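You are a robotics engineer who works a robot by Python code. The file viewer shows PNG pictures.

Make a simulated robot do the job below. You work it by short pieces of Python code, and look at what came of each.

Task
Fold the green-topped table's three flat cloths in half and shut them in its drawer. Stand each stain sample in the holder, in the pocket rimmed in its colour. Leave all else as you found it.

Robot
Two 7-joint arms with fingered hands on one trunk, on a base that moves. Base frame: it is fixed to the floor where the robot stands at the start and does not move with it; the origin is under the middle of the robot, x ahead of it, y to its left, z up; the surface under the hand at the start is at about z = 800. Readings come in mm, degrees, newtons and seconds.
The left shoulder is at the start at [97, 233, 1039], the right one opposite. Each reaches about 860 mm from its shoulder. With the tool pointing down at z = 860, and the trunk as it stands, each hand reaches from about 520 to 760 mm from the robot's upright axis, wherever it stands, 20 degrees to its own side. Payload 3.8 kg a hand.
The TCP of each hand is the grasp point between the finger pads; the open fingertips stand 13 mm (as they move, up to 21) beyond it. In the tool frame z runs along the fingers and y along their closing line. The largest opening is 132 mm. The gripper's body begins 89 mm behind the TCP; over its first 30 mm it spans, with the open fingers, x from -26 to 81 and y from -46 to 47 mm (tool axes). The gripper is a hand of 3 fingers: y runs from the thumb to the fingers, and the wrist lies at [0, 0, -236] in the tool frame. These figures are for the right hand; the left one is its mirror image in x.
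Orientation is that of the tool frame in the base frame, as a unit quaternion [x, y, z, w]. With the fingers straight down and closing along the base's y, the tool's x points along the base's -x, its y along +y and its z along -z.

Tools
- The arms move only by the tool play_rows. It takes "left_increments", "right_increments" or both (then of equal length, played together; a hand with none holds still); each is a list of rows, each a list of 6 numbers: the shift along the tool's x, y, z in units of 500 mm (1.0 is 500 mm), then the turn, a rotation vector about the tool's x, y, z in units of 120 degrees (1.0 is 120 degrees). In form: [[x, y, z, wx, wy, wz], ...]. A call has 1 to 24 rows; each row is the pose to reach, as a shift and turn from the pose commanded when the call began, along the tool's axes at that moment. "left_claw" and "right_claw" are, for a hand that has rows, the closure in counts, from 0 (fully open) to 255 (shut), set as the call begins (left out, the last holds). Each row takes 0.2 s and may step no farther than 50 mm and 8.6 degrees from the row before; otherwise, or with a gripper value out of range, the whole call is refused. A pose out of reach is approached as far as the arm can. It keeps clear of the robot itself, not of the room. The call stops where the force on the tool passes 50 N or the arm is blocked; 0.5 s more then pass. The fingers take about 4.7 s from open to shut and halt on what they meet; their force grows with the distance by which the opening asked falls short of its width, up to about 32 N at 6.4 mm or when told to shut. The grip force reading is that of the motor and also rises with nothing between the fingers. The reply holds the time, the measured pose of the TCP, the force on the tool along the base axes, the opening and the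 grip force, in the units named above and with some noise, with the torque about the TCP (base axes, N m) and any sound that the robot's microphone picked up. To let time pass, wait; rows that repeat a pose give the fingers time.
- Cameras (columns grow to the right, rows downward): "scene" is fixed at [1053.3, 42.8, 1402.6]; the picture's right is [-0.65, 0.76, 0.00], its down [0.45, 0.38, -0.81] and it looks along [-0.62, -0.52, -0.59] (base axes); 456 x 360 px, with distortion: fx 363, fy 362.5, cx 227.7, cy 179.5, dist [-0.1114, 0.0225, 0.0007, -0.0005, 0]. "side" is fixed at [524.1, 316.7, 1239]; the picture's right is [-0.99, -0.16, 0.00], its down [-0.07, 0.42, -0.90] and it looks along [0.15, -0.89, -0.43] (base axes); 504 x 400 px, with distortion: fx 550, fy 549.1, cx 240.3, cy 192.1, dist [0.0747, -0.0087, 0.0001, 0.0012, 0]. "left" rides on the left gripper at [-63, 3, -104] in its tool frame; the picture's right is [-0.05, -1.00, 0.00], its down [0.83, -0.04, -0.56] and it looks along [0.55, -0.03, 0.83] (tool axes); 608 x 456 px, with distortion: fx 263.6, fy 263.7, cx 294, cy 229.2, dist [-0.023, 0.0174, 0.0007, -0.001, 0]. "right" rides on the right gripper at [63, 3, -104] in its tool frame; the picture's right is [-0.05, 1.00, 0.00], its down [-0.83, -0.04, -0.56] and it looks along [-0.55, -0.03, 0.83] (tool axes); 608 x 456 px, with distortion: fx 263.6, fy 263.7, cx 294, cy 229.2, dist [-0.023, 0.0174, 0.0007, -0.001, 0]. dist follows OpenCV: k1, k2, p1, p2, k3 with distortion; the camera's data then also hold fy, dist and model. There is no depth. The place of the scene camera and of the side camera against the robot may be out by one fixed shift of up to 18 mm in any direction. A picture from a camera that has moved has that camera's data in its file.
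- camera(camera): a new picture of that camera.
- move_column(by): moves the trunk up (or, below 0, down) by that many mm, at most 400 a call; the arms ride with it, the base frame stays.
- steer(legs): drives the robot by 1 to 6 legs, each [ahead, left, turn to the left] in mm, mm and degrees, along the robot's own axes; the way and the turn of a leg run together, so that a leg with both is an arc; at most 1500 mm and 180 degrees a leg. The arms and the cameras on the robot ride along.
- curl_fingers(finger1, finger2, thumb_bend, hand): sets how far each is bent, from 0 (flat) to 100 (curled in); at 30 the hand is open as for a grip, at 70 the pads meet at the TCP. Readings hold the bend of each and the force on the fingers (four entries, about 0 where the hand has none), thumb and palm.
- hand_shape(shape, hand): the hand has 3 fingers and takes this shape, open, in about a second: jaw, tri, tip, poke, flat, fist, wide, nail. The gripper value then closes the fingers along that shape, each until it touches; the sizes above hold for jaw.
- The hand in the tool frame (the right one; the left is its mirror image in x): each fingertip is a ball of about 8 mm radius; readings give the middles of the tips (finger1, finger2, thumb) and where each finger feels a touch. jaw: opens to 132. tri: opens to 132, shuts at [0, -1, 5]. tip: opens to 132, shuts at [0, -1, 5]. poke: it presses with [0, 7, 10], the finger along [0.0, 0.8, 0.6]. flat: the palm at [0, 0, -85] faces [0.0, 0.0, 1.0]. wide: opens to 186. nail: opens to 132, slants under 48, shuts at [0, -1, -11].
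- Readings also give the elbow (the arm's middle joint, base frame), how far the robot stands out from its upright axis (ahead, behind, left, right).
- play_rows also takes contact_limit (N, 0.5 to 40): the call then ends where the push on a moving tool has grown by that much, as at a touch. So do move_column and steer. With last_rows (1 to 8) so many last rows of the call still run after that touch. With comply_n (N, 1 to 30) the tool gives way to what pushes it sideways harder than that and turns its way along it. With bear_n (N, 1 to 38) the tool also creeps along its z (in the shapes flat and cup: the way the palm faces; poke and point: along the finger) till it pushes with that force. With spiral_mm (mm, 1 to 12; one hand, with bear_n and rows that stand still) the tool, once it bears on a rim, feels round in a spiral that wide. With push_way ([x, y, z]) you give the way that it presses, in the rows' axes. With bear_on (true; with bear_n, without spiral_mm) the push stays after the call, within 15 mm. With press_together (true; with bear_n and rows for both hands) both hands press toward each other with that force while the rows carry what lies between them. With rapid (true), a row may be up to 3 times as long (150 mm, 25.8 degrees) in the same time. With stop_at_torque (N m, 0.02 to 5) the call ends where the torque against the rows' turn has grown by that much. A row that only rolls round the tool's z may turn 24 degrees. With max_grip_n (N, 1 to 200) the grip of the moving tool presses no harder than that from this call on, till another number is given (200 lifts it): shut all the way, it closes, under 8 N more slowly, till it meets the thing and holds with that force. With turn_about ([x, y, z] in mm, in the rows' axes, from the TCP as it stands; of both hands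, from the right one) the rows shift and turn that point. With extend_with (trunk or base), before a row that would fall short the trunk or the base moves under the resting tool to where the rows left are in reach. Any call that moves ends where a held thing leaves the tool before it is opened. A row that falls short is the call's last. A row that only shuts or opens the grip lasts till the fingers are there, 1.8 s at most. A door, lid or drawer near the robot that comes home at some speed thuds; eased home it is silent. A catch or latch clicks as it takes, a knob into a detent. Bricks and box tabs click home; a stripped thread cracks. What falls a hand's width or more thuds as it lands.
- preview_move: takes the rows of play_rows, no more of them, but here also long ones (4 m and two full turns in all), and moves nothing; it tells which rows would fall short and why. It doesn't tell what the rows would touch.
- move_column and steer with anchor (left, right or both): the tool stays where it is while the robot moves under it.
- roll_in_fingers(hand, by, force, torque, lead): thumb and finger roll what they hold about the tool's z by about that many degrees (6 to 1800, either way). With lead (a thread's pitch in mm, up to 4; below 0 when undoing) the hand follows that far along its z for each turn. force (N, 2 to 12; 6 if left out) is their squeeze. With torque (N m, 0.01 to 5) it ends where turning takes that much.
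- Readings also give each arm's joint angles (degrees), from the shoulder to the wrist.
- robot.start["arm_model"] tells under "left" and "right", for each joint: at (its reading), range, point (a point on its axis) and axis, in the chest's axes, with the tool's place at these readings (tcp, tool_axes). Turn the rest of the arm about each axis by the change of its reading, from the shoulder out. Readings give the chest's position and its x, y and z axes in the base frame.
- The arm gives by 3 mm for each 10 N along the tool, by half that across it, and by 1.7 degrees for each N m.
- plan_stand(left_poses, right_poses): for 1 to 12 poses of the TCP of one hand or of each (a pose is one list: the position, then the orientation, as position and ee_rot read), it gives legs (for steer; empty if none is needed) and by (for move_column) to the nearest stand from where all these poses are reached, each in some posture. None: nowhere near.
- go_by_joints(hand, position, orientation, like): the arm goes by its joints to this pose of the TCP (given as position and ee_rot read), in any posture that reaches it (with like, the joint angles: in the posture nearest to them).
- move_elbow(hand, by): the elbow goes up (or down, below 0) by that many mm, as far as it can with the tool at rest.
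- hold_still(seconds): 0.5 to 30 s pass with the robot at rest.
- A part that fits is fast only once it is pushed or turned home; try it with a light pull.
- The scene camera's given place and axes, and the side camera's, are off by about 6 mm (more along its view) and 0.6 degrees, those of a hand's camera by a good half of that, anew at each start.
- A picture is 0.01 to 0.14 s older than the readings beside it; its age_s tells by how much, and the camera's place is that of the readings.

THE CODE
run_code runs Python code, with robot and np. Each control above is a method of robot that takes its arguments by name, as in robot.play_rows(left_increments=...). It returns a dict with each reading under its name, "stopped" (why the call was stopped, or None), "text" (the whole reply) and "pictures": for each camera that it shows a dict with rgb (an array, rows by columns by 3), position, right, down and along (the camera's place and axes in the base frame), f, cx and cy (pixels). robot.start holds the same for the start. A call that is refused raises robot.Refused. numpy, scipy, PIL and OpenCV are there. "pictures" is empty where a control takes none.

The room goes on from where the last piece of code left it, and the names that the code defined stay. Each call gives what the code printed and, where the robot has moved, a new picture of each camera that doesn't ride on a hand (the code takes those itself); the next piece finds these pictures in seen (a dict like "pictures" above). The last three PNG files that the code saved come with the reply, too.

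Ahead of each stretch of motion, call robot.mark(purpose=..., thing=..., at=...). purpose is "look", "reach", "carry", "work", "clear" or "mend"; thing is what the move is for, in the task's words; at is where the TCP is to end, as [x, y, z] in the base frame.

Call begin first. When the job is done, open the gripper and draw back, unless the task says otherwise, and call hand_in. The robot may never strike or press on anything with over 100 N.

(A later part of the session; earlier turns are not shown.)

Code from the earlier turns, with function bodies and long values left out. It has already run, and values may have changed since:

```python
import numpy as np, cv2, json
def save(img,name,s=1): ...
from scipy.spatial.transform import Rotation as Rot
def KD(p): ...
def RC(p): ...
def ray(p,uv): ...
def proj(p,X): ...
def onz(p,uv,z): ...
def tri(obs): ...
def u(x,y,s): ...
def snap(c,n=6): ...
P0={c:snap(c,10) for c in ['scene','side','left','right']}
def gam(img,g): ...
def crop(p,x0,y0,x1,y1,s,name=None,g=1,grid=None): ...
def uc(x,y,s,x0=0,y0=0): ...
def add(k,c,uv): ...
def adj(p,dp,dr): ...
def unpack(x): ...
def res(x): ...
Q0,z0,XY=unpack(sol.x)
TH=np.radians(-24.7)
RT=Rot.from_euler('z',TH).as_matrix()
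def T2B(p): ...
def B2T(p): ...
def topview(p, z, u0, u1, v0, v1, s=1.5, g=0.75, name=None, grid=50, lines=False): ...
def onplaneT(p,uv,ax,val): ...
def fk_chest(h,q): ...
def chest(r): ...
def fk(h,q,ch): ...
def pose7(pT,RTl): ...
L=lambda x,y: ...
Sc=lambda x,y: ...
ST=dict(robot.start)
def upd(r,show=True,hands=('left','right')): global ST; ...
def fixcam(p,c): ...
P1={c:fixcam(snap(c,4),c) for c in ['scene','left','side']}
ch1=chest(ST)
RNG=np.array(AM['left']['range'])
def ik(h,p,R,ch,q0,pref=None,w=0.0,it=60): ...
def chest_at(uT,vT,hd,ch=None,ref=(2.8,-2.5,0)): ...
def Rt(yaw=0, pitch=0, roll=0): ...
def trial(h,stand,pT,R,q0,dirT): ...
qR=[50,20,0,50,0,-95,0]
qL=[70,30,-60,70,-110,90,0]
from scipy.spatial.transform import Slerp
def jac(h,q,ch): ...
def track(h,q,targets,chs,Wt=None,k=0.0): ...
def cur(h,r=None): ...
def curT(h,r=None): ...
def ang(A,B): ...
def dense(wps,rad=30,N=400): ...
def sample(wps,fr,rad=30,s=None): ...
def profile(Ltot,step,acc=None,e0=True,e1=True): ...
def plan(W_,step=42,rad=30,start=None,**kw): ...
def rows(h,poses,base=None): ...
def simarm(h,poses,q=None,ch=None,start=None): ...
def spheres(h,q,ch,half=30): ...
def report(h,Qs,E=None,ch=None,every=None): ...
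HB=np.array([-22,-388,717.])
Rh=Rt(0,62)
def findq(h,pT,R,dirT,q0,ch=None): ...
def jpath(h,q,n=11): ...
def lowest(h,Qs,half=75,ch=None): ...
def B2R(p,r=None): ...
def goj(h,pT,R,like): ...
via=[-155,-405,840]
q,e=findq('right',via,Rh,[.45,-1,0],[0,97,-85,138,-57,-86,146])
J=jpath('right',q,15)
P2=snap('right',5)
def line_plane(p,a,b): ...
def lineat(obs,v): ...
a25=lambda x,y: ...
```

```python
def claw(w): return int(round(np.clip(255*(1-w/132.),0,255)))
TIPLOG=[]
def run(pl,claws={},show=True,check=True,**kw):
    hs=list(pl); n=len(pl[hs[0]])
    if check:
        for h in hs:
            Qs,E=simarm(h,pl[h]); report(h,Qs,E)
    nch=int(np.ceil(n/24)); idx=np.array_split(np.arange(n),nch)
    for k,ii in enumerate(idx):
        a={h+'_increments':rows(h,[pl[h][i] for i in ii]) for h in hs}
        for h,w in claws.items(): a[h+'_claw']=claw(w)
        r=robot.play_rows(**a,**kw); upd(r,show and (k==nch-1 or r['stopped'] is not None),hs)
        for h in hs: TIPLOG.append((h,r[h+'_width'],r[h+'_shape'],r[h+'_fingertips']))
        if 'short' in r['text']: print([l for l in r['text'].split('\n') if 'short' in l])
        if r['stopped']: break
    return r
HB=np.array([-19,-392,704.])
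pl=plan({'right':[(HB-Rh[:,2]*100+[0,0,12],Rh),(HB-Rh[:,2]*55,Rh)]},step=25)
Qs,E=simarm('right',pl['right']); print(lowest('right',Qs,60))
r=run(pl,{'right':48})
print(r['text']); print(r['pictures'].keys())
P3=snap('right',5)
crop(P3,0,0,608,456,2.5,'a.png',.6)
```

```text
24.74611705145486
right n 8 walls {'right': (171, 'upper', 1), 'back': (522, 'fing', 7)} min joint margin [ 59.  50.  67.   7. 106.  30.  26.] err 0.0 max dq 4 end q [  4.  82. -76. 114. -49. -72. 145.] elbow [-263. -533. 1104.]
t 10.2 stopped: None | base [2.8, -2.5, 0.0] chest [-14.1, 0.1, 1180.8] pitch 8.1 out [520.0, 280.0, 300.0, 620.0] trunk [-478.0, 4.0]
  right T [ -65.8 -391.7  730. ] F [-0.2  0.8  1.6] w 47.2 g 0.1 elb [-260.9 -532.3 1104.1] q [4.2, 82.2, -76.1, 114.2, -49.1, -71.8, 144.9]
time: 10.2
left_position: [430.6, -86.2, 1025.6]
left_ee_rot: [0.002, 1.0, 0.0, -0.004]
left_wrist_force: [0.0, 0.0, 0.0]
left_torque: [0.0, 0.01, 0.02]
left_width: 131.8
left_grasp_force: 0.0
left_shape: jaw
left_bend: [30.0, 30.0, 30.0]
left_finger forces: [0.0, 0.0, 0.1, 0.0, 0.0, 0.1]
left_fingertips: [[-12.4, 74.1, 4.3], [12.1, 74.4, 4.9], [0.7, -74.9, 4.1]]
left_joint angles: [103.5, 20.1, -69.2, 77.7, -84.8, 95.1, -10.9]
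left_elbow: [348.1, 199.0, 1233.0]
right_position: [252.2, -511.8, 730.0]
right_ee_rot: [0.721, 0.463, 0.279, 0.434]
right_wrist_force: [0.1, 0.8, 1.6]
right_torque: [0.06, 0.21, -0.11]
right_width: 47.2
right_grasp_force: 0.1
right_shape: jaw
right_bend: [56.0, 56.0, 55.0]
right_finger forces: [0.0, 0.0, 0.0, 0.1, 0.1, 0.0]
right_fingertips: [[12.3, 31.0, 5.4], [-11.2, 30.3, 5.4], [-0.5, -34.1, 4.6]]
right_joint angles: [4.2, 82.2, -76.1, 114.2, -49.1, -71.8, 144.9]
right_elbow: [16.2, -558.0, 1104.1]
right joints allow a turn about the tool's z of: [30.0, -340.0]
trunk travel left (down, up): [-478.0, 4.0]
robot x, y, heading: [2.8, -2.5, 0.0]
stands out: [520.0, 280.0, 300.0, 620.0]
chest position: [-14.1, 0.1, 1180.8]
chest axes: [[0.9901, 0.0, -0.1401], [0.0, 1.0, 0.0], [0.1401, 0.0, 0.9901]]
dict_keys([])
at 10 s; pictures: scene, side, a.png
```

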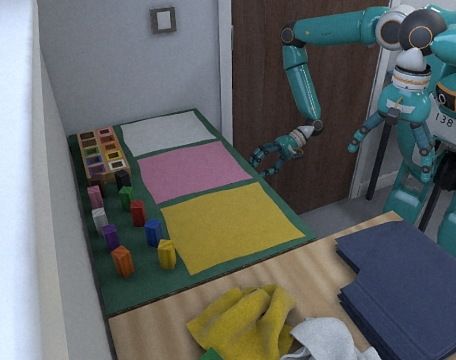

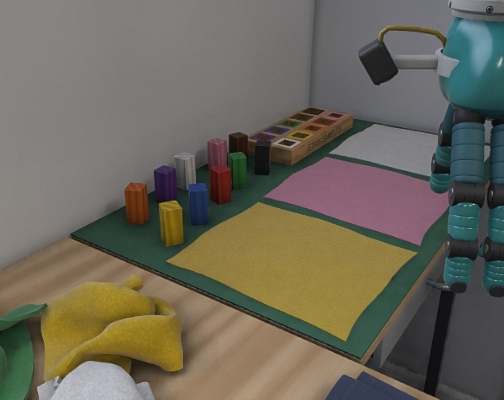

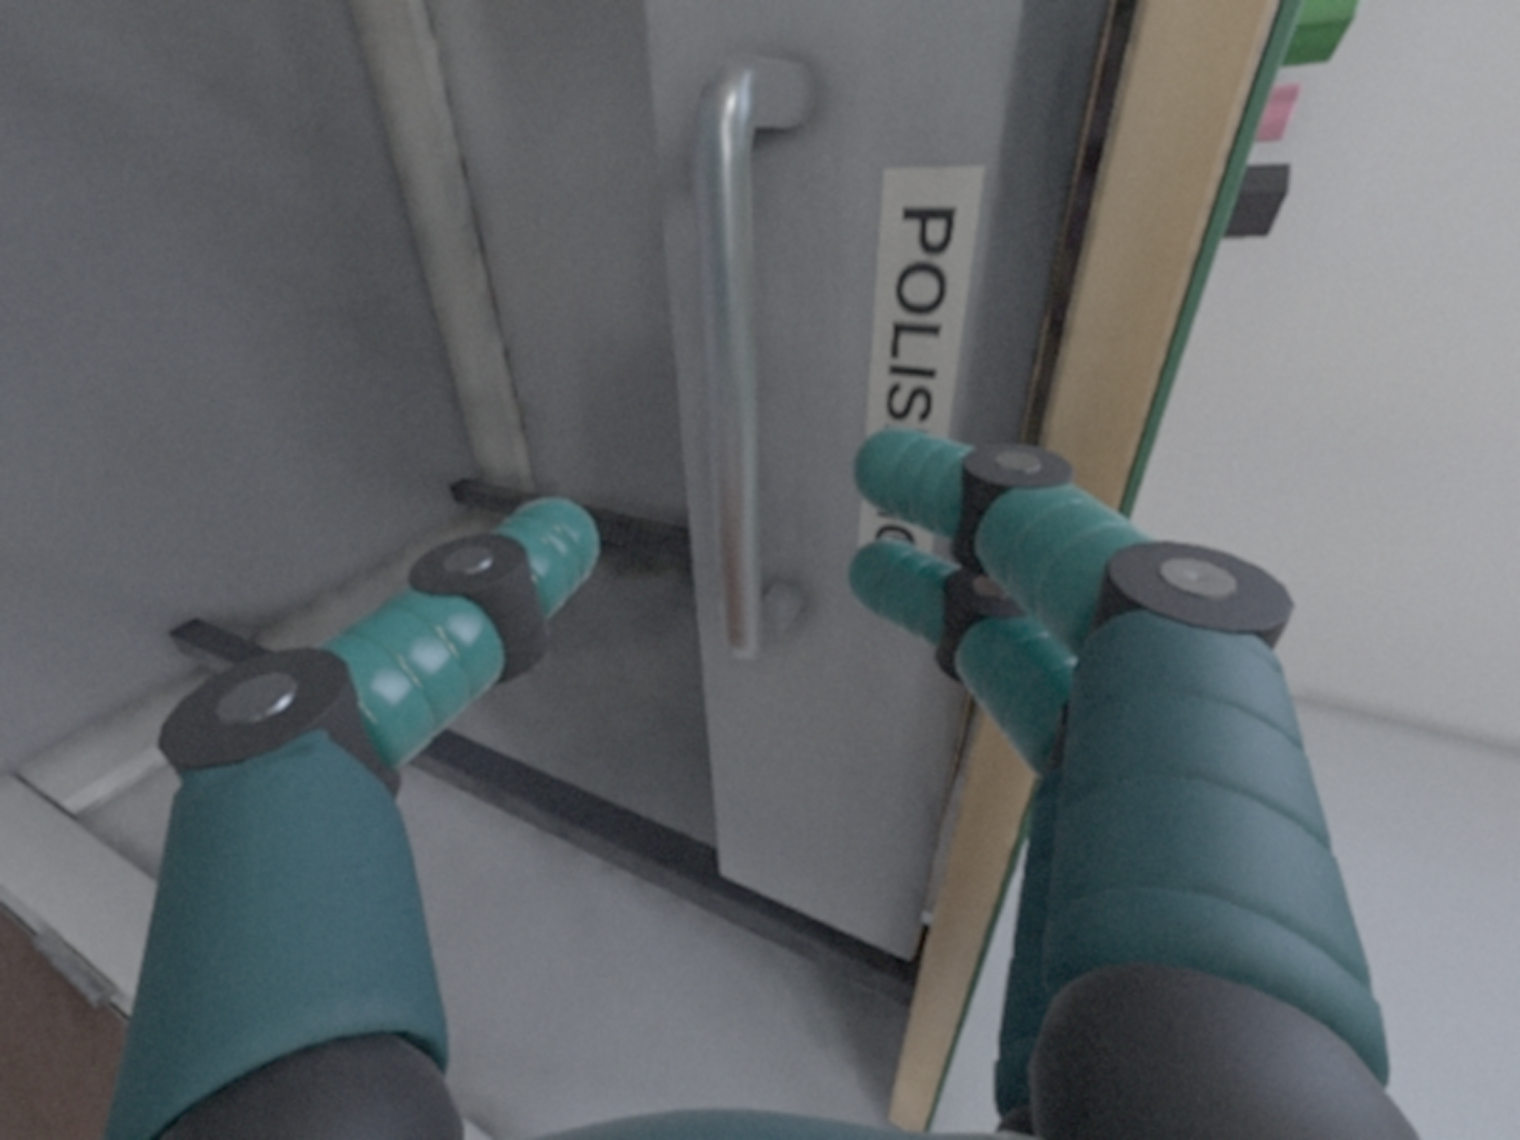

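```python
p,R=cur('right')
tips=np.array(ST['right_fingertips'])@R.T+p
print((proj(P3,tips)+.5)*2.5-.5, 'radius px', 8*263.6*2.5/((tips-P3['position'])@P3['along']))
obs=[(P2,a25(580,150),a25(615,400)),(P3,a25(726,200),a25(741,600))]
print('bar P2+P3',[lineat(obs,v) for v in(-340,-388,-440)])
obs=[(P0['right'],a25(350,100),a25(560,191)),(P3,a25(726,200),a25(741,600))]
print('bar P0+P3',[lineat(obs,v) for v in(-340,-388,-440)])
for a,b in [((681,125),(884,169)),((731,122),(985,165)),((646,686),(722,873))]:
    X,e=tri([(P2,a25(*a)),(P3,a25(*b))]); print(B2T(X),e)
print(onplaneT(P3,a25(908,960),0,12),onplaneT(P3,a25(722,873),0,12))
im=crop(P3,170,140,430,290,6,None,.6)
for t in proj(P3,tips):
    c=((t-[170,140]+.5)*6-.5); cv2.circle(im,(int(c[0]),int(c[1])),int(8*263.6*6/122),(255,0,0),1)
save(im,'a.png')
```

```text
[[909.  456.1]
 [894.7 565.4]
 [563.7 536.2]] radius px [44.5 40.1 41.6]
bar P2+P3 [array([-24.1, 707.8]), array([-24.8, 707.2]), array([-25.5, 706.5])]
bar P0+P3 [array([-18.6, 704.8]), array([-18.5, 703.7]), array([-18.3, 702.6])]
[  12.2 -337.8  729. ] [0.4, 0.4]
[  11.9 -337.8  751.1] [0.6, 0.6]
[   9.2 -653.6  665.3] [0.4, 0.4]
[  12.  -659.   764.9] [  12.  -658.4  663.8]
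at 10 s; pictures: a.png
```

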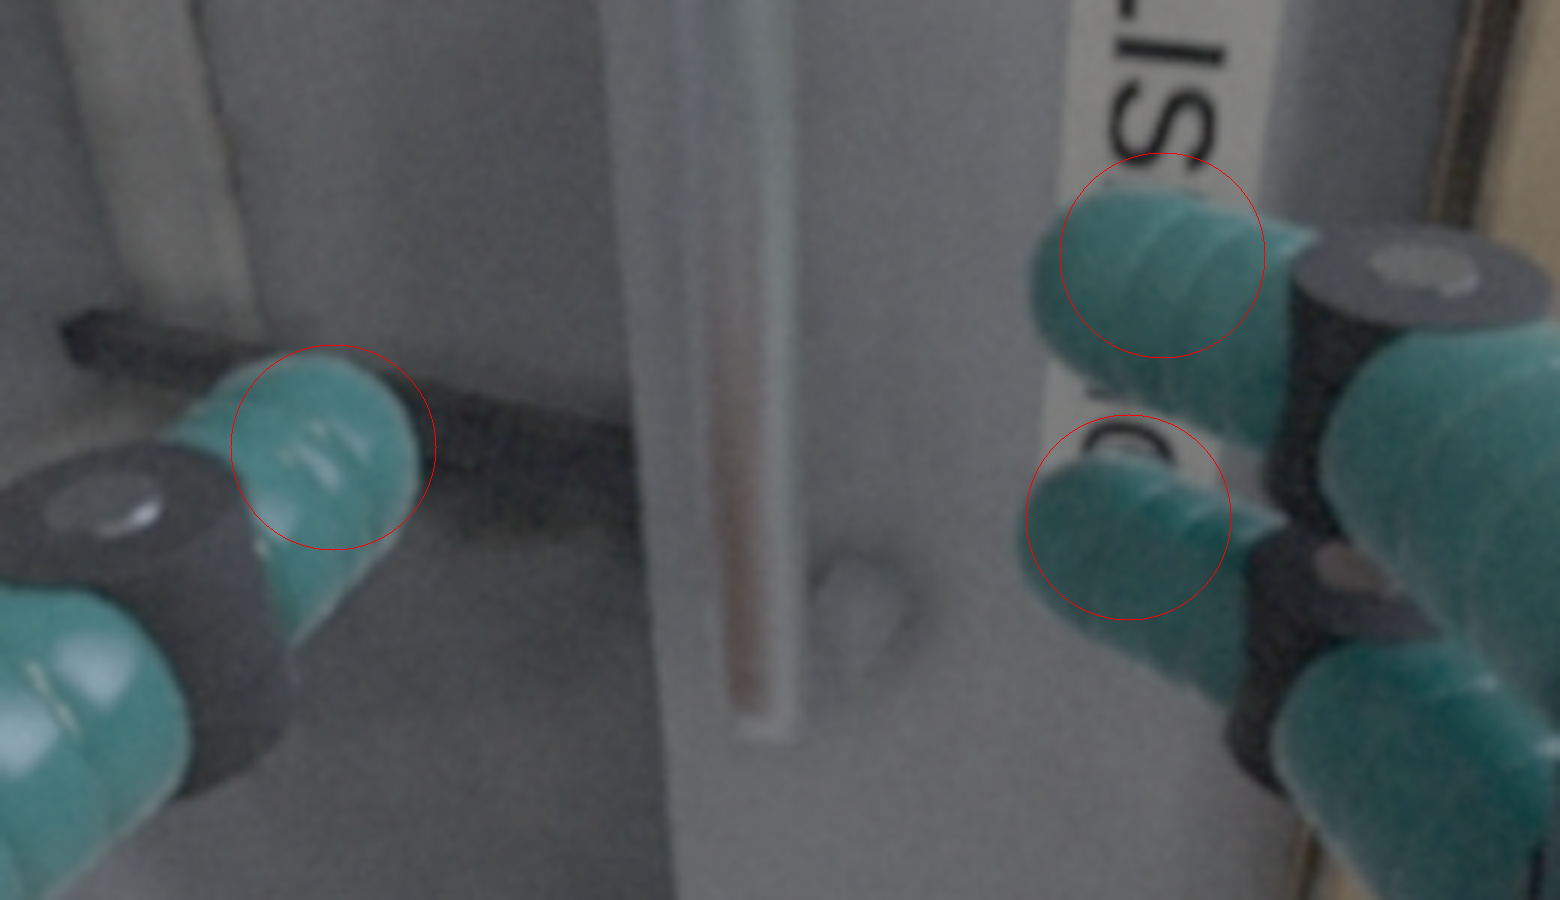

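```python
G=np.array([-16.5,-392,704.5])
robot.mark(purpose='reach',thing='drawer handle',at=list(T2B(G)))
r=run(plan({'right':[(G,Rh)]},step=14),{'right':28},check=False)
if not r['stopped'] and np.linalg.norm(r['right_wrist_force'])<6:
    r=upd(robot.play_rows(right_increments=[[0]*6]*5,right_claw=255),hands=['right'])
    print(r['right_fingertips'],r['right_finger forces'])
crop(snap('right',3),0,0,608,456,2,'a.png',.6)
```

```text
t 11.7 stopped: None | base [2.8, -2.5, 0.0] chest [-14.2, 0.1, 1180.8] pitch 8.0 out [520.0, 280.0, 300.0, 620.0] trunk [-478.0, 4.0]
  right T [ -16.9 -392.7  705. ] F [-0.3  0.6  1.7] w 27.7 g 0.1 elb [-247.3 -519.4 1085.9] q [9.9, 78.7, -76.1, 104.5, -46.4, -64.7, 146.4]
t 13.7 stopped: None | base [2.8, -2.5, 0.0] chest [-13.7, -0.8, 1180.8] pitch 8.1 out [520.0, 280.0, 300.0, 620.0] trunk [-478.0, 4.0]
  right T [ -16.6 -392.7  701.1] F [ 0.9  1.1 -5.4] w 0.4 g 31.8 elb [-247.9 -518.5 1082.8] q [9.9, 78.2, -76.2, 104.0, -46.5, -64.6, 146.5]
   right_touch [None, None, [0.7, -3.1, -3.7]]
[[11.8, 0.8, 1.7], [-12.4, -0.1, 1.9], [-0.3, -3.9, 0.7]] [0.0, 0.0, 0.0, 0.1, 27.8, 0.0]
at 14 s; pictures: scene, side, a.png
```

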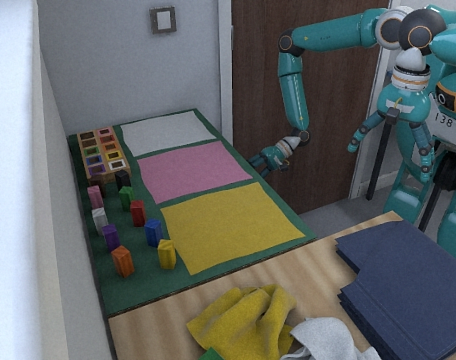

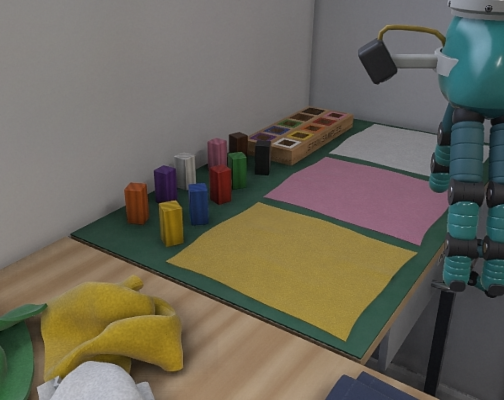

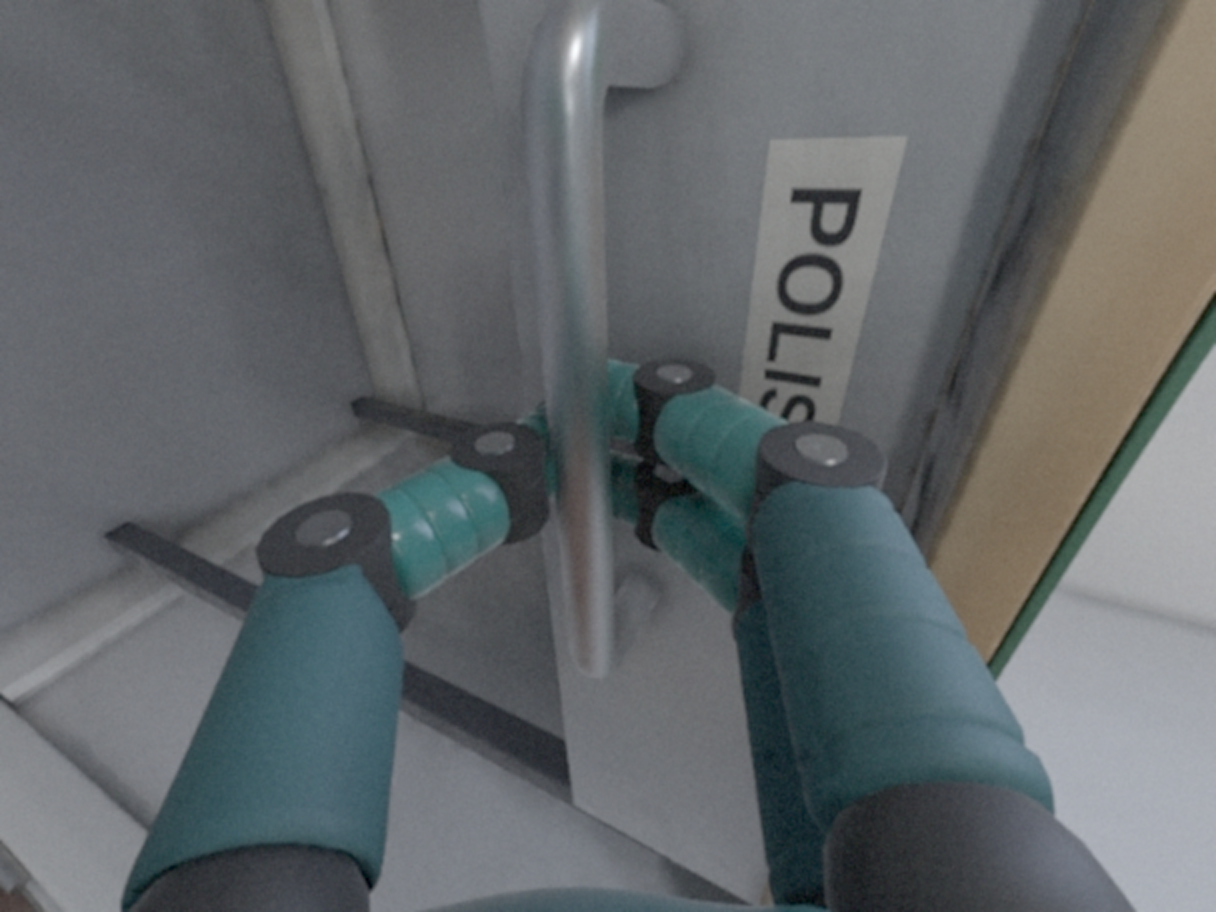

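```python
robot.mark(purpose='work',thing='drawer',at=list(T2B(G+[-290,0,0])))
p,R=curT('right')
r=run(plan({'right':[(p+[-190,0,0],R)]},step=22,acc=6),comply_n=10)
print(r['right_fingertips'],r['right_finger forces'])
crop(snap('right',3),0,0,608,456,2,'a.png',.6)
```

```text
right n 12 walls {'right': (179, 'upper', 11), 'back': (476, 'fing', 0)} min joint margin [ 59.  69.  63.  31. 101.  28.  25.] err 0.0 max dq 3 end q [ -7.  72. -84. 113. -63. -87. 146.] elbow [-317. -539. 1055.]
t 16.5 stopped: None | base [2.8, -2.5, 0.0] chest [-14.0, -0.5, 1180.9] pitch 8.0 out [520.0, 280.0, 300.0, 610.0] trunk [-478.0, 4.0]
  right T [-204.4 -392.1  702.8] F [ 3.   0.3 -5.2] w 0.4 g 32.0 elb [-326.2 -541.5 1056. ] q [-9.7, 71.5, -80.5, 113.0, -64.0, -85.8, 144.7]
   right_touch [None, None, [-0.1, -2.9, -3.9]]
[[11.8, 0.8, 1.7], [-12.4, -0.1, 1.9], [-0.3, -3.9, 0.7]] [0.0, 0.0, 0.1, 0.1, 27.1, 0.0]
at 17 s; pictures: scene, side, a.png
```

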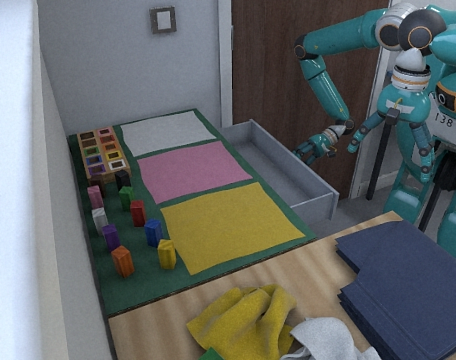

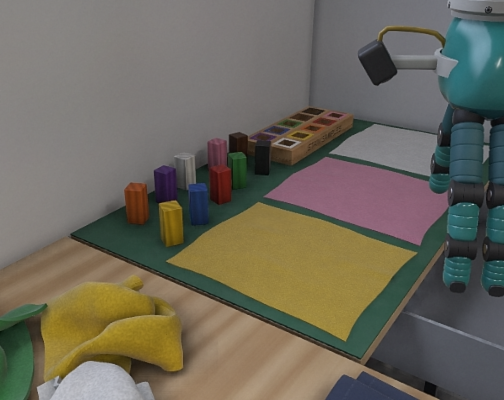

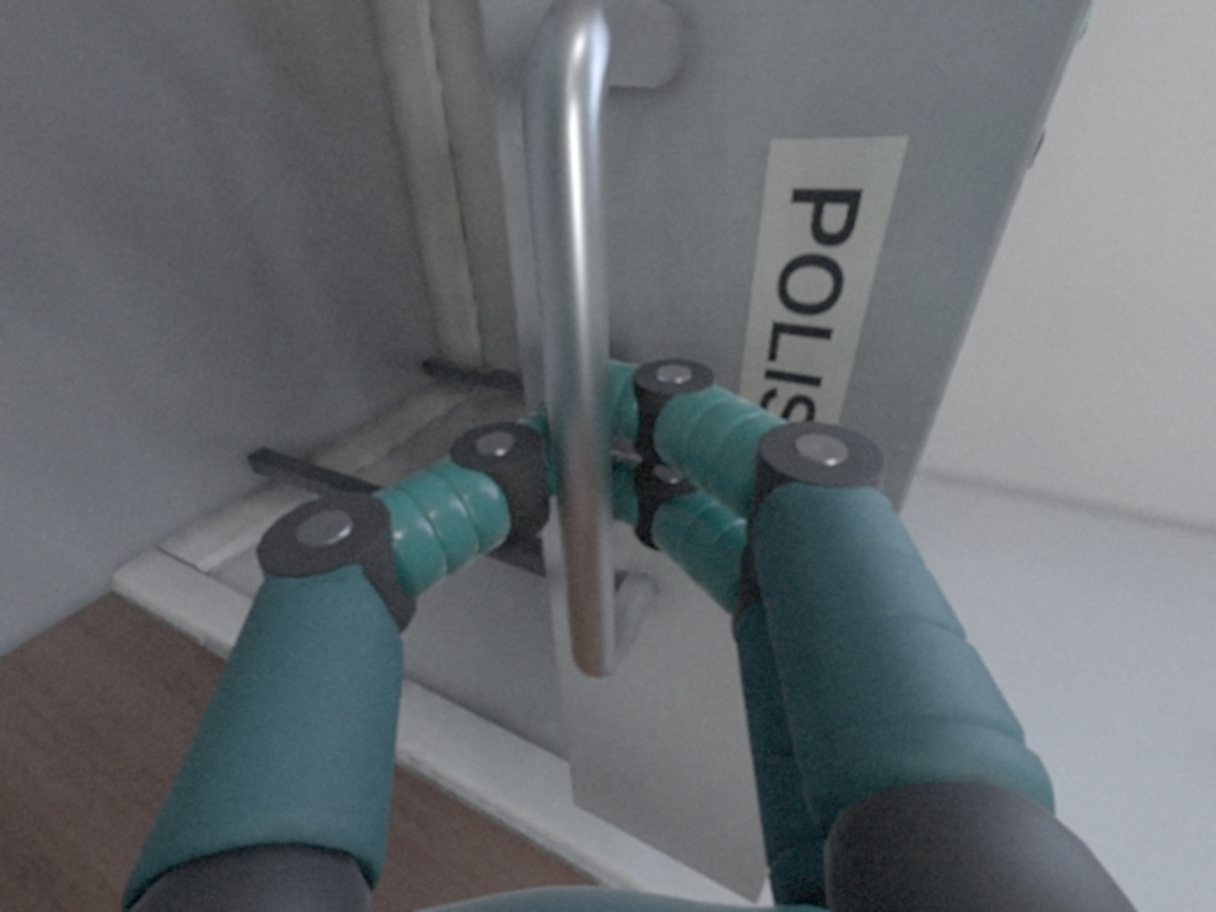

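```python
P4={c:fixcam(snap(c,6),c) for c in ['scene','side']}
crop(P4['scene'],200,100,360,240,8,'a.png',.7)
crop(P4['side'],350,260,504,400,7,'b.png',.7)
def bodyclear(h,q,ch,base):
    # distance of forearm/hand spheres to torso ellipsoid (robot frame)
    m=1e9
    for c,r,n in spheres(h,q,ch,15):
        if n=='upper': continue
        x=Rot.from_euler('z',-base[2],degrees=True).as_matrix()@(c-[base[0],base[1],0])
        d=(x-[-5,0,1060]); rad=np.array([178,195,300]); k=np.linalg.norm(d/rad)
        m=min(m,(k-1)*np.linalg.norm(d)/k-r)
    return m
def carry(vc,vs,uc=158,p1=15,p2=15,p3=0,sep=80,zl=935,ue=-170):
    W_={}
    for h,s,y in(('left',1,180),('right',-1,0)):
        W_[h]=[([uc,vc+s*sep,812],Rt(y,0)),([uc-10,vc+s*sep,zl],Rt(y,p1)),([-25,vs+s*sep,zl-10],Rt(y,p2)),([-25,vs+s*sep,810],Rt(y,p2)),([ue,vs+s*sep,692],Rt(y,p3))]
    return W_
def test(stand,W_,dirs,verbose=None):
    ch=chest_at(*stand,ch=chest(ST))
    pl=plan({h:w[1:] for h,w in W_.items()},start={h:(np.array(w[0][0],float),w[0][1]) for h,w in W_.items()})
    for h in pl:
      for d in dirs[h]:
        q,e=findq(h,W_[h][0][0],W_[h][0][1],d,qL if h=='left' else qR,ch)
        Qs,E=simarm(h,pl[h],q,ch)
        print('  start',q.round(),'e %.0f'%e,'body %.0f'%min(bodyclear(h,x,ch,stand) for x in Qs),end=' '); report(h,Qs,E,ch,verbose)
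for vc,vs in((-134,-270),(-389,-510),(-389,-390),(-389,-270)):
    print(vc,vs); test((-380,-262,0),carry(vc,vs),{'left':[[0,1,-.3]],'right':[[0,0,-1],[0,-1,0],[0,-.3,1]]})
```

```text
-134 -270
  start [  63.   41.  -52.   74. -114.   89.   40.] e 0 body 28 left n 17 walls {'right': (560, 'fore', 9), 'back': (266, 'fing', 0)} min joint margin [106.  56.  70.  15.  21.   6.  81.] err 0.0 max dq 9 end q [  40.   33.  -77.  121. -143.   92.   91.] elbow [-184.  108.  942.]
  start [ 70. -15.   2.  40.  -1. -97.  29.] e 0 body -100 right n 17 walls {'right': (221, 'upper', 16), 'back': (266, 'fing', 0)} min joint margin [ 51.   0. 124.  21. 136.   0. 143.] err 87.9 max dq 12 end q [ -15.  -18.  -23.  120.  -24. -103.    6.] elbow [-463. -394.  887.]
  start [ 84.   6. -70.  41.  75. -81.  50.] e 0 body 33 right n 17 walls {'right': (69, 'upper', 9), 'back': (266, 'fing', 0)} min joint margin [81. 32. 57. 14. 90. 21. 71.] err 0.0 max dq 13 end q [ 52.  38. -90. 122.  42. -82. 101.] elbow [-134. -640.  992.]
  start [  96.    7. -103.   41.  110.  -67.   50.] e 0 body 33 right n 17 walls {'right': (145, 'upper', 8), 'back': (266, 'fing', 0)} min joint margin [48. 33. 22. 14. 56. 50. 41.] err 0.0 max dq 13 end q [  87.   26. -125.  122.   47.  -53.  131.] elbow [ -37. -534. 1123.]
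-389 -510
  start [  79.    4.  -55.   41. -120.   87.   48.] e 0 body 10 left n 17 walls {'right': (320, 'fore', 9), 'back': (266, 'fing', 0)} min joint margin [89. 15. 66. 47. 27.  8. 75.] err 0.0 max dq 12 end q [  55.   -8.  -81.   79. -137.   89.   97.] elbow [-156. -132.  955.]
  start [  50.    9.    3.   73.   10. -113.   10.] e 0 body 173 right n 17 walls {'right': (-36, 'upper', 8), 'back': (266, 'fing', 0)} min joint margin [ 56.  34. 130.  10. 107.   1. 128.] err 0.0 max dq 15 end q [-10.  47. -16. 126.  36. -89.  33.] elbow [-430. -735.  957.]
  start [ 72.  45. -68.  74.  78. -80.  43.] e 0 body 180 right n 17 walls {'right': (-93, 'upper', 9), 'back': (266, 'fing', 0)} min joint margin [ 95.  52.  70.   8.  87.  33. 102.] err 0.0 max dq 9 end q [ 33.  79. -77. 127.  44. -57.  70.] elbow [-271. -807. 1108.]
  start [ 73.  45. -70.  74.  79. -79.  43.] e 0 body 180 right n 17 walls {'right': (-92, 'upper', 9), 'back': (266, 'fing', 0)} min joint margin [ 94.  52.  67.   8.  86.  35. 101.] err 0.0 max dq 9 end q [ 35.  80. -80. 128.  44. -56.  71.] elbow [-266. -806. 1112.]
-389 -390
  start [  79.    4.  -55.   41. -120.   87.   48.] e 0 body 17 left n 16 walls {'right': (440, 'fore', 5), 'back': (266, 'fing', 0)} min joint margin [90. 30. 67. 32. 23.  3. 76.] err 0.0 max dq 12 end q [  47.   12.  -80.  104. -141.   94.   96.] elbow [-155.  -11.  931.]
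  start [  50.    9.    3.   73.   10. -113.   10.] e 0 body 93 right n 16 walls {'right': (-5, 'upper', 14), 'back': (266, 'fing', 0)} min joint margin [ 77.  34. 100.   7. 108.   1. 107.] err 0.0 max dq 15 end q [ 11.  47. -47. 129.  32. -92.  61.] elbow [-329. -723.  941.]
  start [ 72.  45. -68.  74.  78. -80.  43.] e 0 body 93 right n 16 walls {'right': (-40, 'upper', 7), 'back': (266, 'fing', 0)} min joint margin [95. 70. 64.  6. 87. 31. 86.] err 0.0 max dq 10 end q [ 41.  60. -83. 130.  39. -74.  86.] elbow [-208. -748. 1032.]
  start [ 73.  45. -70.  74.  79. -79.  43.] e 0 body 93 right n 16 walls {'right': (-40, 'upper', 7), 'back': (266, 'fing', 0)} min joint margin [93. 71. 62.  6. 86. 32. 85.] err 0.0 max dq 10 end q [ 43.  60. -85. 130.  39. -73.  87.] elbow [-201. -747. 1037.]
-389 -270
  start [  79.    4.  -55.   41. -120.   87.   48.] e 0 body 28 left n 17 walls {'right': (441, 'fore', 0), 'back': (266, 'fing', 0)} min joint margin [90. 30. 72. 16. 20.  4. 83.] err 0.0 max dq 12 end q [  38.   33.  -75.  121. -144.   93.   89.] elbow [-193.  108.  936.]
  start [  50.    9.    3.   73.   10. -113.   10.] e 0 body 33 right n 17 walls {'right': (73, 'upper', 16), 'back': (266, 'fing', 0)} min joint margin [ 99.  34.  77.  14. 109.   0.  88.] err 0.0 max dq 15 end q [ 33.  34. -70. 122.  33. -95.  84.] elbow [-217. -645.  927.]
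  start [ 72.  45. -68.  74.  78. -80.  43.] e 0 body 33 right n 17 walls {'right': (16, 'upper', 3), 'back': (266, 'fing', 0)} min joint margin [94. 60. 58. 13. 87. 20. 72.] err 0.0 max dq 9 end q [ 51.  37. -89. 122.  42. -83. 100.] elbow [-138. -641.  989.]
  start [ 73.  45. -70.  74.  79. -79.  43.] e 0 body 33 right n 17 walls {'right': (16, 'upper', 3), 'back': (266, 'fing', 0)} min joint margin [92. 61. 56. 13. 86. 22. 71.] err 0.0 max dq 9 end q [ 53.  38. -91. 122.  42. -81. 101.] elbow [-132. -639.  994.]
at 17 s; pictures: a.png, b.png
```

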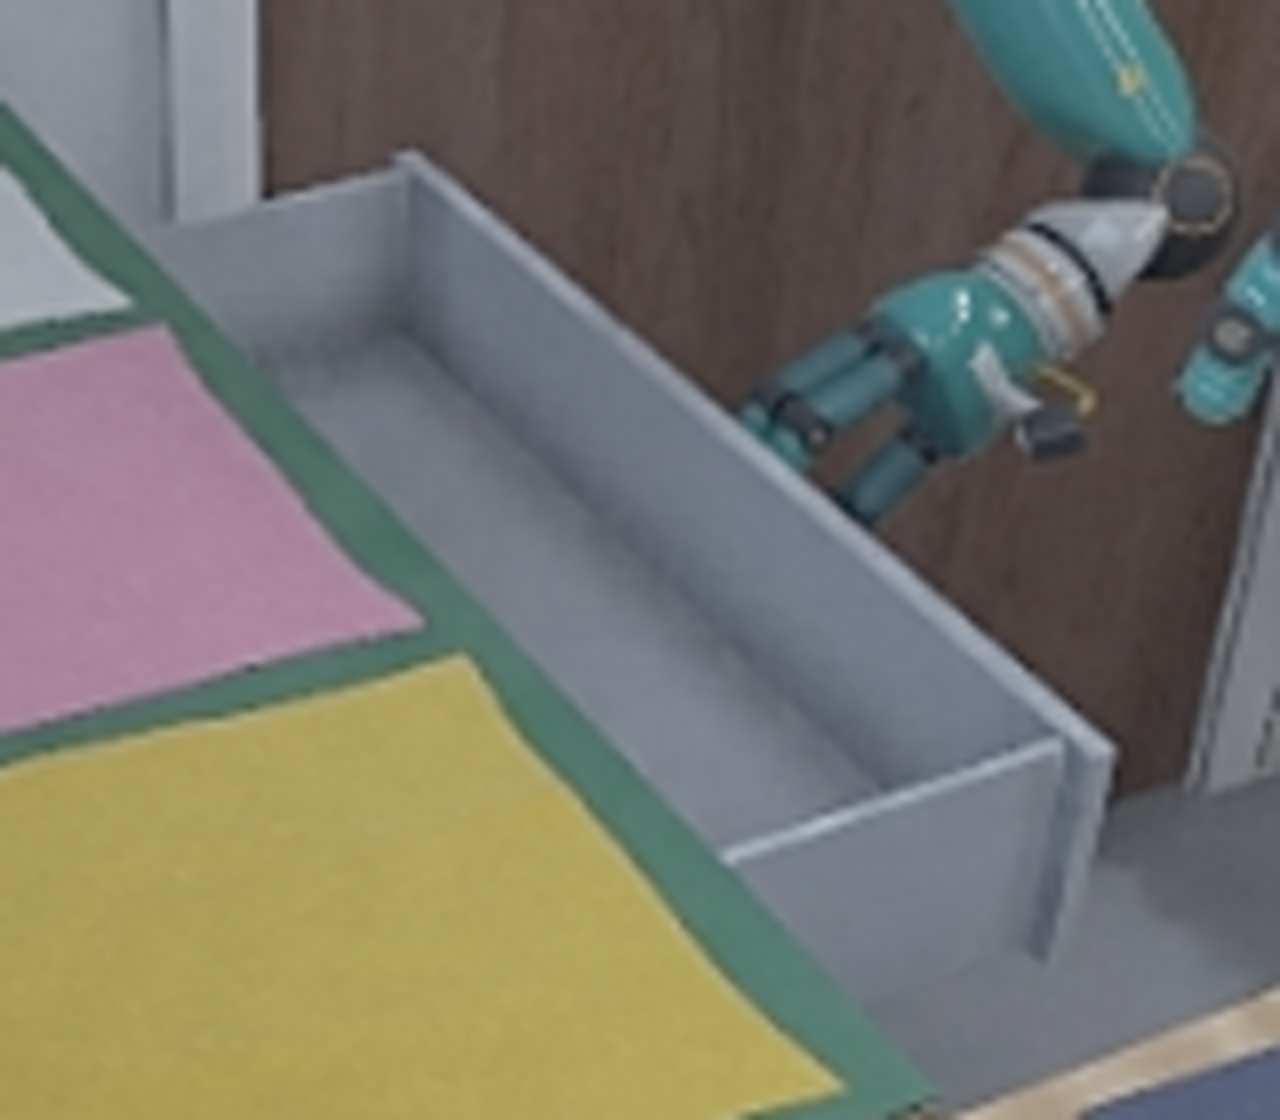

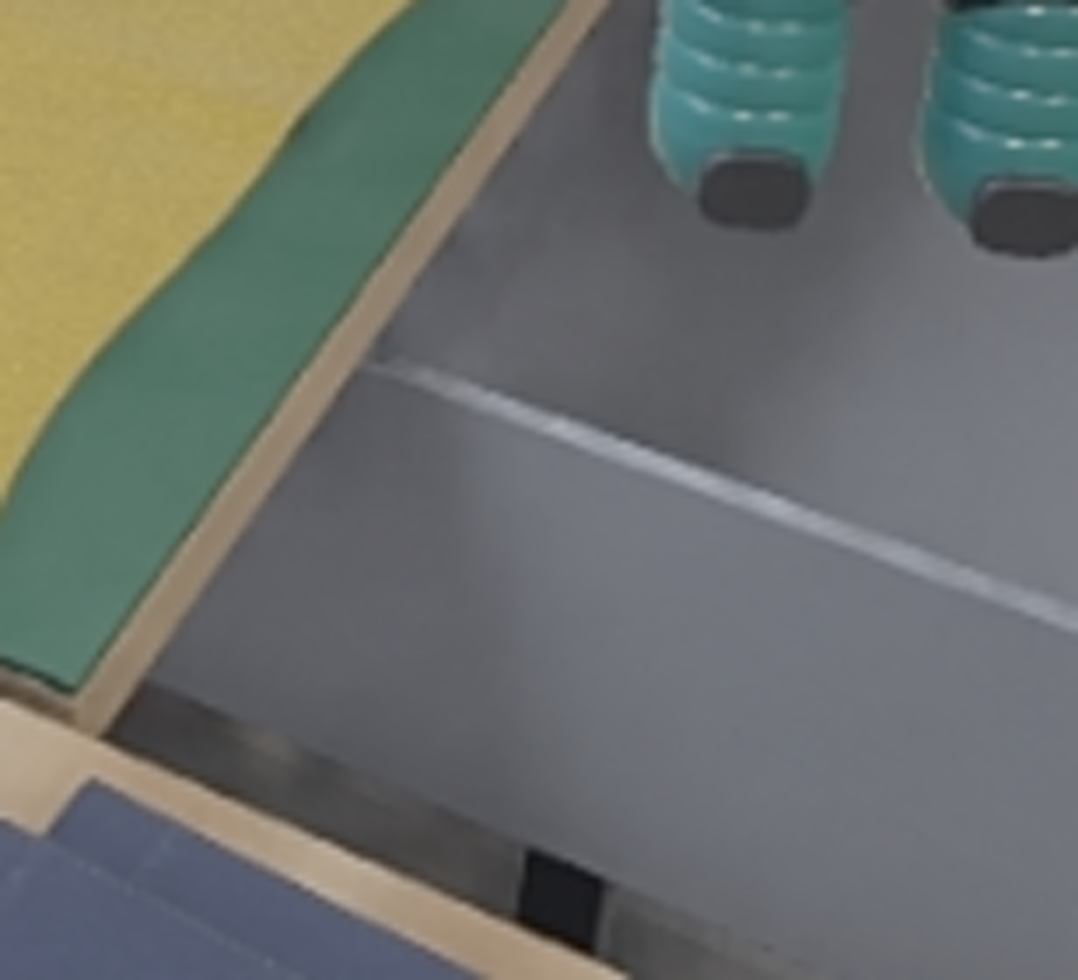

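```python
def onplaneB(p,uv,ax,val):
    o=np.array(p['position']); d=ray(p,uv); return o+d*(val-o[ax])/d[ax]
for y in (100,110): print([onplaneB(P1['left'],L(*a),1,y).round() for a in((452,600),(465,480),(497,388),(505,255))])
s8=lambda x,y:uc(x,y,8,200,100)
UI=12-186+16
for nm,a in dict(flR=(408,332),topR=(407,168),sideL=(1060,742),frontTopL=(1090,765),frontLowL=(1030,950),frontTopR=(393,157)).items(): print(nm,onplaneT(P4['scene'],s8(*a),0,UI))
print('thickness',onplaneT(P4['scene'],s8(1115,750),2,772),onplaneT(P4['scene'],s8(1090,765),2,772))
def lift(vl,vr,dv=0,uc=156,zl=935,p1=10,du=0):
    return {h:[([uc,v,812],Rt(y,0)),([uc+du/3,v,870],Rt(y,p1/2)),([uc+du,v+dv,zl],Rt(y,p1))] for h,v,y in(('left',vl,180),('right',vr,0))}
for stand in((-395,-440,-10),(-395,-420,-8),(-385,-430,-5)):
  for dv,p1 in((0,0),(0,15),(60,10)):
    print(stand,dv,p1); test(stand,lift(-565,-722,dv,p1=p1),{'left':[[0,1,-.3]],'right':[[0,.2,-1]]})
```

```text
[array([-22., 100., 658.]), array([ 28., 100., 599.]), array([ 32., 100., 502.]), array([109., 100., 440.])]
[array([-50., 110., 632.]), array([  3., 110., 571.]), array([  7., 110., 468.]), array([ 88., 110., 402.])]
flR [-158.  -606.5  703.5]
topR [-158.  -612.5  788.3]
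sideL [-158.  -136.1  783.6]
frontTopL [-158.  -120.1  784.8]
frontLowL [-158.  -129.6  692. ]
frontTopR [-158.  -626.2  787.8]
thickness [-184.  -134.8  772. ] [-170.5 -132.   772. ]
(-395, -440, -10) 0 0
  start [  82.    1.  -51.   29. -123.   85.   49.] e 0 body 171 left n 5 walls {'right': (185, 'fore', 0), 'back': (265, 'fing', 4)} min joint margin [ 82.  26.  97.  31.  42.  16. 116.] err 0.0 max dq 5 end q [  88.    9.  -47.   44. -119.   99.   56.] elbow [ -31. -334. 1138.]
  start [  64.   -0.   22.   51.  -11. -102.   -9.] e 0 body 185 right n 5 walls {'right': (28, 'fore', 2), 'back': (265, 'fing', 4)} min joint margin [ 93.  16. 104.  51. 130.   1. 151.] err 0.0 max dq 19 end q [  77.   -7.   43.   60.  -34. -114.  -21.] elbow [-112. -636. 1070.]
(-395, -440, -10) 0 15
  start [  82.    1.  -51.   29. -123.   85.   49.] e 0 body 172 left n 5 walls {'right': (185, 'fore', 0), 'back': (266, 'fing', 0)} min joint margin [ 88.  27.  95.  36.  36.  18. 103.] err 0.0 max dq 12 end q [  82.   14.  -51.   67. -128.   97.   69.] elbow [ -24. -296. 1111.]
  start [  64.   -0.   22.   51.  -11. -102.   -9.] e 0 body 161 right n 5 walls {'right': (28, 'fore', 4), 'back': (266, 'fing', 0)} min joint margin [108.  20. 125.  54. 153.   1. 160.] err 0.0 max dq 10 end q [  61.   -3.   21.   81.  -11. -114.  -12.] elbow [-148. -667.  998.]
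(-395, -440, -10) 60 10
  start [  82.    1.  -51.   29. -123.   85.   49.] e 0 body 171 left n 6 walls {'right': (185, 'fore', 0), 'back': (266, 'fing', 0)} min joint margin [ 89.  27.  96.  34.  40.  14. 106.] err 0.0 max dq 10 end q [  78.   22.  -48.   74. -124.  101.   66.] elbow [ -17. -245. 1102.]
  start [  64.   -0.   22.   51.  -11. -102.   -9.] e 0 body 139 right n 6 walls {'right': (28, 'fore', 0), 'back': (266, 'fing', 0)} min joint margin [103.  10. 120.  53. 141.   1. 159.] err 0.0 max dq 8 end q [  67.  -13.   27.   76.  -23. -114.  -13.] elbow [-141. -610. 1022.]
(-395, -420, -8) 0 0
  start [ 91.  -7. -78.  11. -92.  76.  43.] e 9 body 94 left n 5 walls {'right': (177, 'fing', 4), 'back': (375, 'fore', 0)} min joint margin [0. 0. 0. 0. 0. 0. 0.] err 1654.4 max dq 226 end q [ -66.  -22.  146.    2.  -50. -114.  172.] elbow [-655. -303. 1090.]
  start [  62.    2.   24.   54.  -11. -104.  -11.] e 0 body 192 right n 5 walls {'right': (28, 'fore', 1), 'back': (265, 'fing', 4)} min joint margin [ 93.  17.  99.  54. 125.   1. 146.] err 0.0 max dq 13 end q [  77.   -6.   48.   63.  -39. -114.  -26.] elbow [-104. -615. 1069.]
(-395, -420, -8) 0 15
  start [ 91.  -7. -78.  11. -92.  76.  43.] e 9 body 76 left n 5 walls {'right': (164, 'fing', 2), 'back': (269, 'fing', 0)} min joint margin [0. 0. 0. 0. 0. 0. 0.] err 1637.0 max dq 293 end q [ -66.  -22. -146.    2. -164. -114.  172.] elbow [-640. -332. 1088.]
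  start [  62.    2.   24.   54.  -11. -104.  -11.] e 0 body 164 right n 5 walls {'right': (28, 'fore', 2), 'back': (266, 'fing', 0)} min joint margin [109.  19. 118.  57. 147.   1. 153.] err 0.0 max dq 9 end q [  61.   -4.   29.   83.  -17. -114.  -19.] elbow [-140. -636.  999.]
(-395, -420, -8) 60 10
  start [ 91.  -7. -78.  11. -92.  76.  43.] e 9 body 76 left n 6 walls {'right': (178, 'fing', 4), 'back': (262, 'fing', 1)} min joint margin [0. 0. 0. 0. 0. 0. 0.] err 1495.8 max dq 293 end q [ -66.  -22. -146.    2. -164. -114.  172.] elbow [-640. -332. 1088.]
  start [  62.    2.   24.   54.  -11. -104.  -11.] e 0 body 143 right n 6 walls {'right': (28, 'fore', 0), 'back': (266, 'fing', 0)} min joint margin [103.  10. 113.  56. 135.   1. 153.] err 0.0 max dq 8 end q [  67.  -13.   34.   79.  -29. -114.  -19.] elbow [-135. -584. 1022.]
(-385, -430, -5) 0 0
  start [ 91.  -9. -73.  11. -98.  76.  43.] e 7 body 136 left n 5 walls {'right': (181, 'hand', 4), 'back': (260, 'fing', 4)} min joint margin [ 66.  12.  73.   0.  67.  27. 126.] err 7.6 max dq 12 end q [104. -10. -69.   2. -93.  88.  38.] elbow [ -91. -410. 1186.]
  start [  56.    2.   24.   64.  -11. -109.  -12.] e 0 body 176 right n 5 walls {'right': (28, 'fore', 0), 'back': (265, 'fing', 4)} min joint margin [ 93.  13.  91.  63. 115.   1. 139.] err 0.0 max dq 17 end q [  77.  -10.   56.   72.  -49. -114.  -33.] elbow [ -91. -590. 1066.]
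(-385, -430, -5) 0 15
  start [ 91.  -9. -73.  11. -98.  76.  43.] e 7 body 141 left n 5 walls {'right': (185, 'fore', 0), 'back': (266, 'fing', 0)} min joint margin [73. 16. 71. 14. 59. 33. 99.] err 0.0 max dq 24 end q [  97.   12.  -76.   60. -105.   82.   73.] elbow [ -26. -292. 1182.]
  start [  56.    2.   24.   64.  -11. -109.  -12.] e 0 body 144 right n 5 walls {'right': (28, 'fore', 1), 'back': (266, 'fing', 0)} min joint margin [107.  13. 108.  53. 135.   1. 143.] err 0.0 max dq 10 end q [  63.  -10.   39.   91.  -29. -114.  -29.] elbow [-125. -600. 1001.]
(-385, -430, -5) 60 10
  start [ 91.  -9. -73.  11. -98.  76.  43.] e 7 body 76 left n 6 walls {'right': (139, 'fing', 2), 'back': (268, 'fing', 0)} min joint margin [0. 0. 0. 0. 0. 0. 0.] err 1448.0 max dq 343 end q [ -66.  -22. -146.    2. -164. -114.  172.] elbow [-634. -355. 1088.]
  start [  56.    2.   24.   64.  -11. -109.  -12.] e 0 body 127 right n 6 walls {'right': (28, 'fore', 0), 'back': (266, 'fing', 0)} min joint margin [102.   6. 106.  58. 126.   1. 147.] err 0.0 max dq 13 end q [  68.  -17.   41.   86.  -38. -114.  -25.] elbow [-125. -559. 1022.]
at 17 s; pictures: none, as the robot has not moved
```

```python
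p,R=curT('right')
robot.mark(purpose='work',thing='drawer',at=list(T2B(p+[-82,0,0])))
r=run(plan({'right':[(p+[-82,0,0],R)]},step=10,acc=6),contact_limit=12)
print(r['right_fingertips'],r['right_finger forces'])
```

```text
right n 10 walls {'right': (176, 'upper', 6), 'back': (663, 'fing', 0)} min joint margin [49. 76. 62. 31. 92. 22. 27.] err 0.0 max dq 1 end q [-17.  65. -85. 111. -72. -93. 145.] elbow [-368. -542. 1038.]
t 20.3 stopped: None | base [2.8, -2.5, 0.0] chest [-13.9, -0.5, 1180.6] pitch 8.1 out [520.0, 280.0, 300.0, 590.0] trunk [-478.0, 4.0]
  right T [-285.6 -391.9  703.2] F [ 2.9  0.2 -5. ] w 0.4 g 31.7 elb [-369.2 -541.3 1037.8] q [-16.6, 65.4, -84.4, 110.7, -72.2, -93.4, 144.4]
   right_touch [None, None, [0.0, -3.2, -4.0]]
[[11.8, 0.8, 1.7], [-12.4, -0.1, 1.9], [-0.3, -3.9, 0.7]] [0.0, 0.0, 0.0, 0.1, 27.3, 0.0]
at 20 s; pictures: scene, side
```

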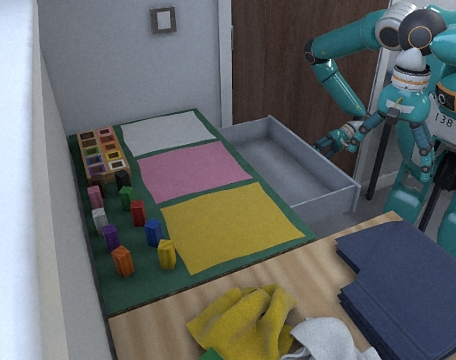

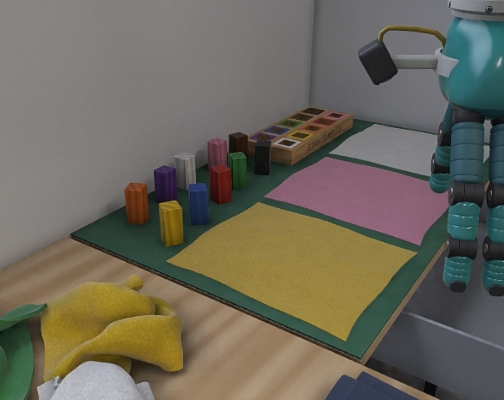

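```python
def baseT(r=None):
    x,y,hd=(r or ST)['robot x, y, heading']; p=B2T([x,y,0]); return np.array([p[0],p[1],hd-np.degrees(TH)])
def relpose(pT,R,stand,now=None):
    """the pose now which becomes (pT,R) once the robot stands at stand"""
    now=baseT() if now is None else now
    M=Rot.from_euler('z',now[2]-stand[2],degrees=True).as_matrix()
    return M@(np.array(pT,float)-[stand[0],stand[1],0])+[now[0],now[1],0], M@R
S1=(-385,-140,0)
print(baseT())
pL,RL=relpose([135,-54,925],Rt(180,5),S1); pR,RR_=relpose([135,-214,925],Rt(0,5),S1); print(pL,pR)
p,R=curT('right')
pl=plan({'right':[(p-R[:,2]*50,R),([-325,-392,860],Rt(0,55))],'left':[((curT('left')[0]*.7+pL*.3),Slerp([0,1],Rot.from_matrix([curT('left')[1],RL]))(.3).as_matrix()),(pL,RL)]},step=36)
for h in pl:
    Qs,E=simarm(h,pl[h]); report(h,Qs,E,every=3)
qs=Qs if h=='right' else simarm('right',pl['right'])[0]
q0=qs[-1]
q,e=findq('right',pR,RR_,Rot.from_euler('z',24.7,degrees=True).apply([0,-.5,-1]),qR); print(q,e)
J=np.array([q0+(q-q0)*s for s in np.linspace(0,1,11)]); report('right',J,every=1)
```

```text
[-505.2  -33.3   24.7]
[-68.7 262.2 925. ] [ -1.9 116.8 925. ]
right n 16 walls {'right': (148, 'upper', 13), 'back': (744, 'fing', 0)} min joint margin [38. 60. 54.  1. 81. 15. 28.] err 0.0 max dq 3 end q [ -28.   87.  -93.  143.  -83. -100.  137.] elbow [-342. -570. 1159.]
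     0 [-290. -392.  705.] [-17.  65. -85. 111. -73. -94. 144.] elb [-370. -542. 1038.]
     3 [-319. -392.  721.] [-20.  65. -86. 112. -76. -97. 143.] elb [-385. -545. 1042.]
     6 [-329. -392.  753.] [-22.  69. -88. 119. -78. -99. 141.] elb [-381. -555. 1064.]
     9 [-327. -392.  792.] [ -24.   75.  -89.  129.  -79. -100.  139.] elb [-367. -564. 1098.]
     12 [-326. -392.  832.] [ -26.   82.  -91.  137.  -81. -100.  137.] elb [-353. -569. 1133.]
     15 [-325. -392.  860.] [ -28.   87.  -93.  143.  -83. -100.  137.] elb [-342. -570. 1159.]
left n 16 walls {'right': (806, 'fing', 0), 'back': (486, 'cam', 0)} min joint margin [ 67.  44.  73.  58.  68.  20. 109.] err 0.0 max dq 5 end q [ 89.  40. -74.  85. -96.  84.  63.] elbow [-341.  411. 1181.]
     0 [ -81.   74. 1023.] [103.  21. -69.  78. -85.  95.  -9.] elb [-276.  299. 1232.]
     3 [ -78.  113. 1002.] [100.  26. -71.  82. -87.  92.   7.] elb [-288.  331. 1221.]
     6 [-76. 153. 982.] [ 97.  31. -72.  85. -89.  90.  23.] elb [-303.  359. 1210.]
     9 [-73. 194. 961.] [ 94.  35. -73.  86. -92.  87.  38.] elb [-318.  382. 1199.]
     12 [-71. 234. 940.] [ 91.  38. -74.  86. -94.  85.  53.] elb [-332.  401. 1189.]
     15 [-69. 262. 925.] [ 89.  40. -74.  85. -96.  84.  63.] elb [-341.  411. 1181.]
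[  66.4   21.5  -32.7   82.9   48.5 -113.    50.3] 0.05856339131389825
right n 11 walls {'right': (148, 'upper', 0), 'back': (394, 'fing', 8)} min joint margin [38. 45. 54.  1. 81.  2. 35.] err 0.0 max dq 13 end q [  66.   22.  -33.   83.   49. -113.   50.] elbow [-106. -154. 1045.]
     0 [-325. -392.  860.] [ -28.   87.  -93.  143.  -83. -100.  137.] elb [-342. -570. 1159.]
     1 [-272. -392.  814.] [ -18.   80.  -87.  137.  -70. -102.  129.] elb [-335. -561. 1112.]
     2 [-209. -382.  777.] [  -9.   74.  -81.  131.  -57. -103.  120.] elb [-318. -543. 1066.]
     3 [-144. -361.  753.] [   0.   67.  -75.  125.  -44. -104.  111.] elb [-293. -516. 1027.]
     4 [ -82. -329.  740.] [  10.   61.  -69.  119.  -31. -105.  102.] elb [-261. -479.  995.]
     5 [ -29. -283.  738.] [  19.   54.  -63.  113.  -17. -107.   94.] elb [-227. -434.  974.]
     6 [  13. -223.  747.] [  29.   48.  -57.  107.   -4. -108.   85.] elb [-192. -383.  965.]
     7 [  39. -149.  767.] [  38.   41.  -51.  101.    9. -109.   76.] elb [-160. -328.  968.]
     8 [ 48. -63. 803.] [  48.   35.  -45.   95.   22. -110.   68.] elb [-133. -269.  984.]
     9 [ 35.  29. 855.] [  57.   28.  -39.   89.   35. -112.   59.] elb [-115. -211. 1010.]
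     10 [ -2. 117. 925.] [  66.   22.  -33.   83.   49. -113.   50.] elb [-106. -154. 1045.]
at 20 s; pictures: none, as the robot has not moved
```

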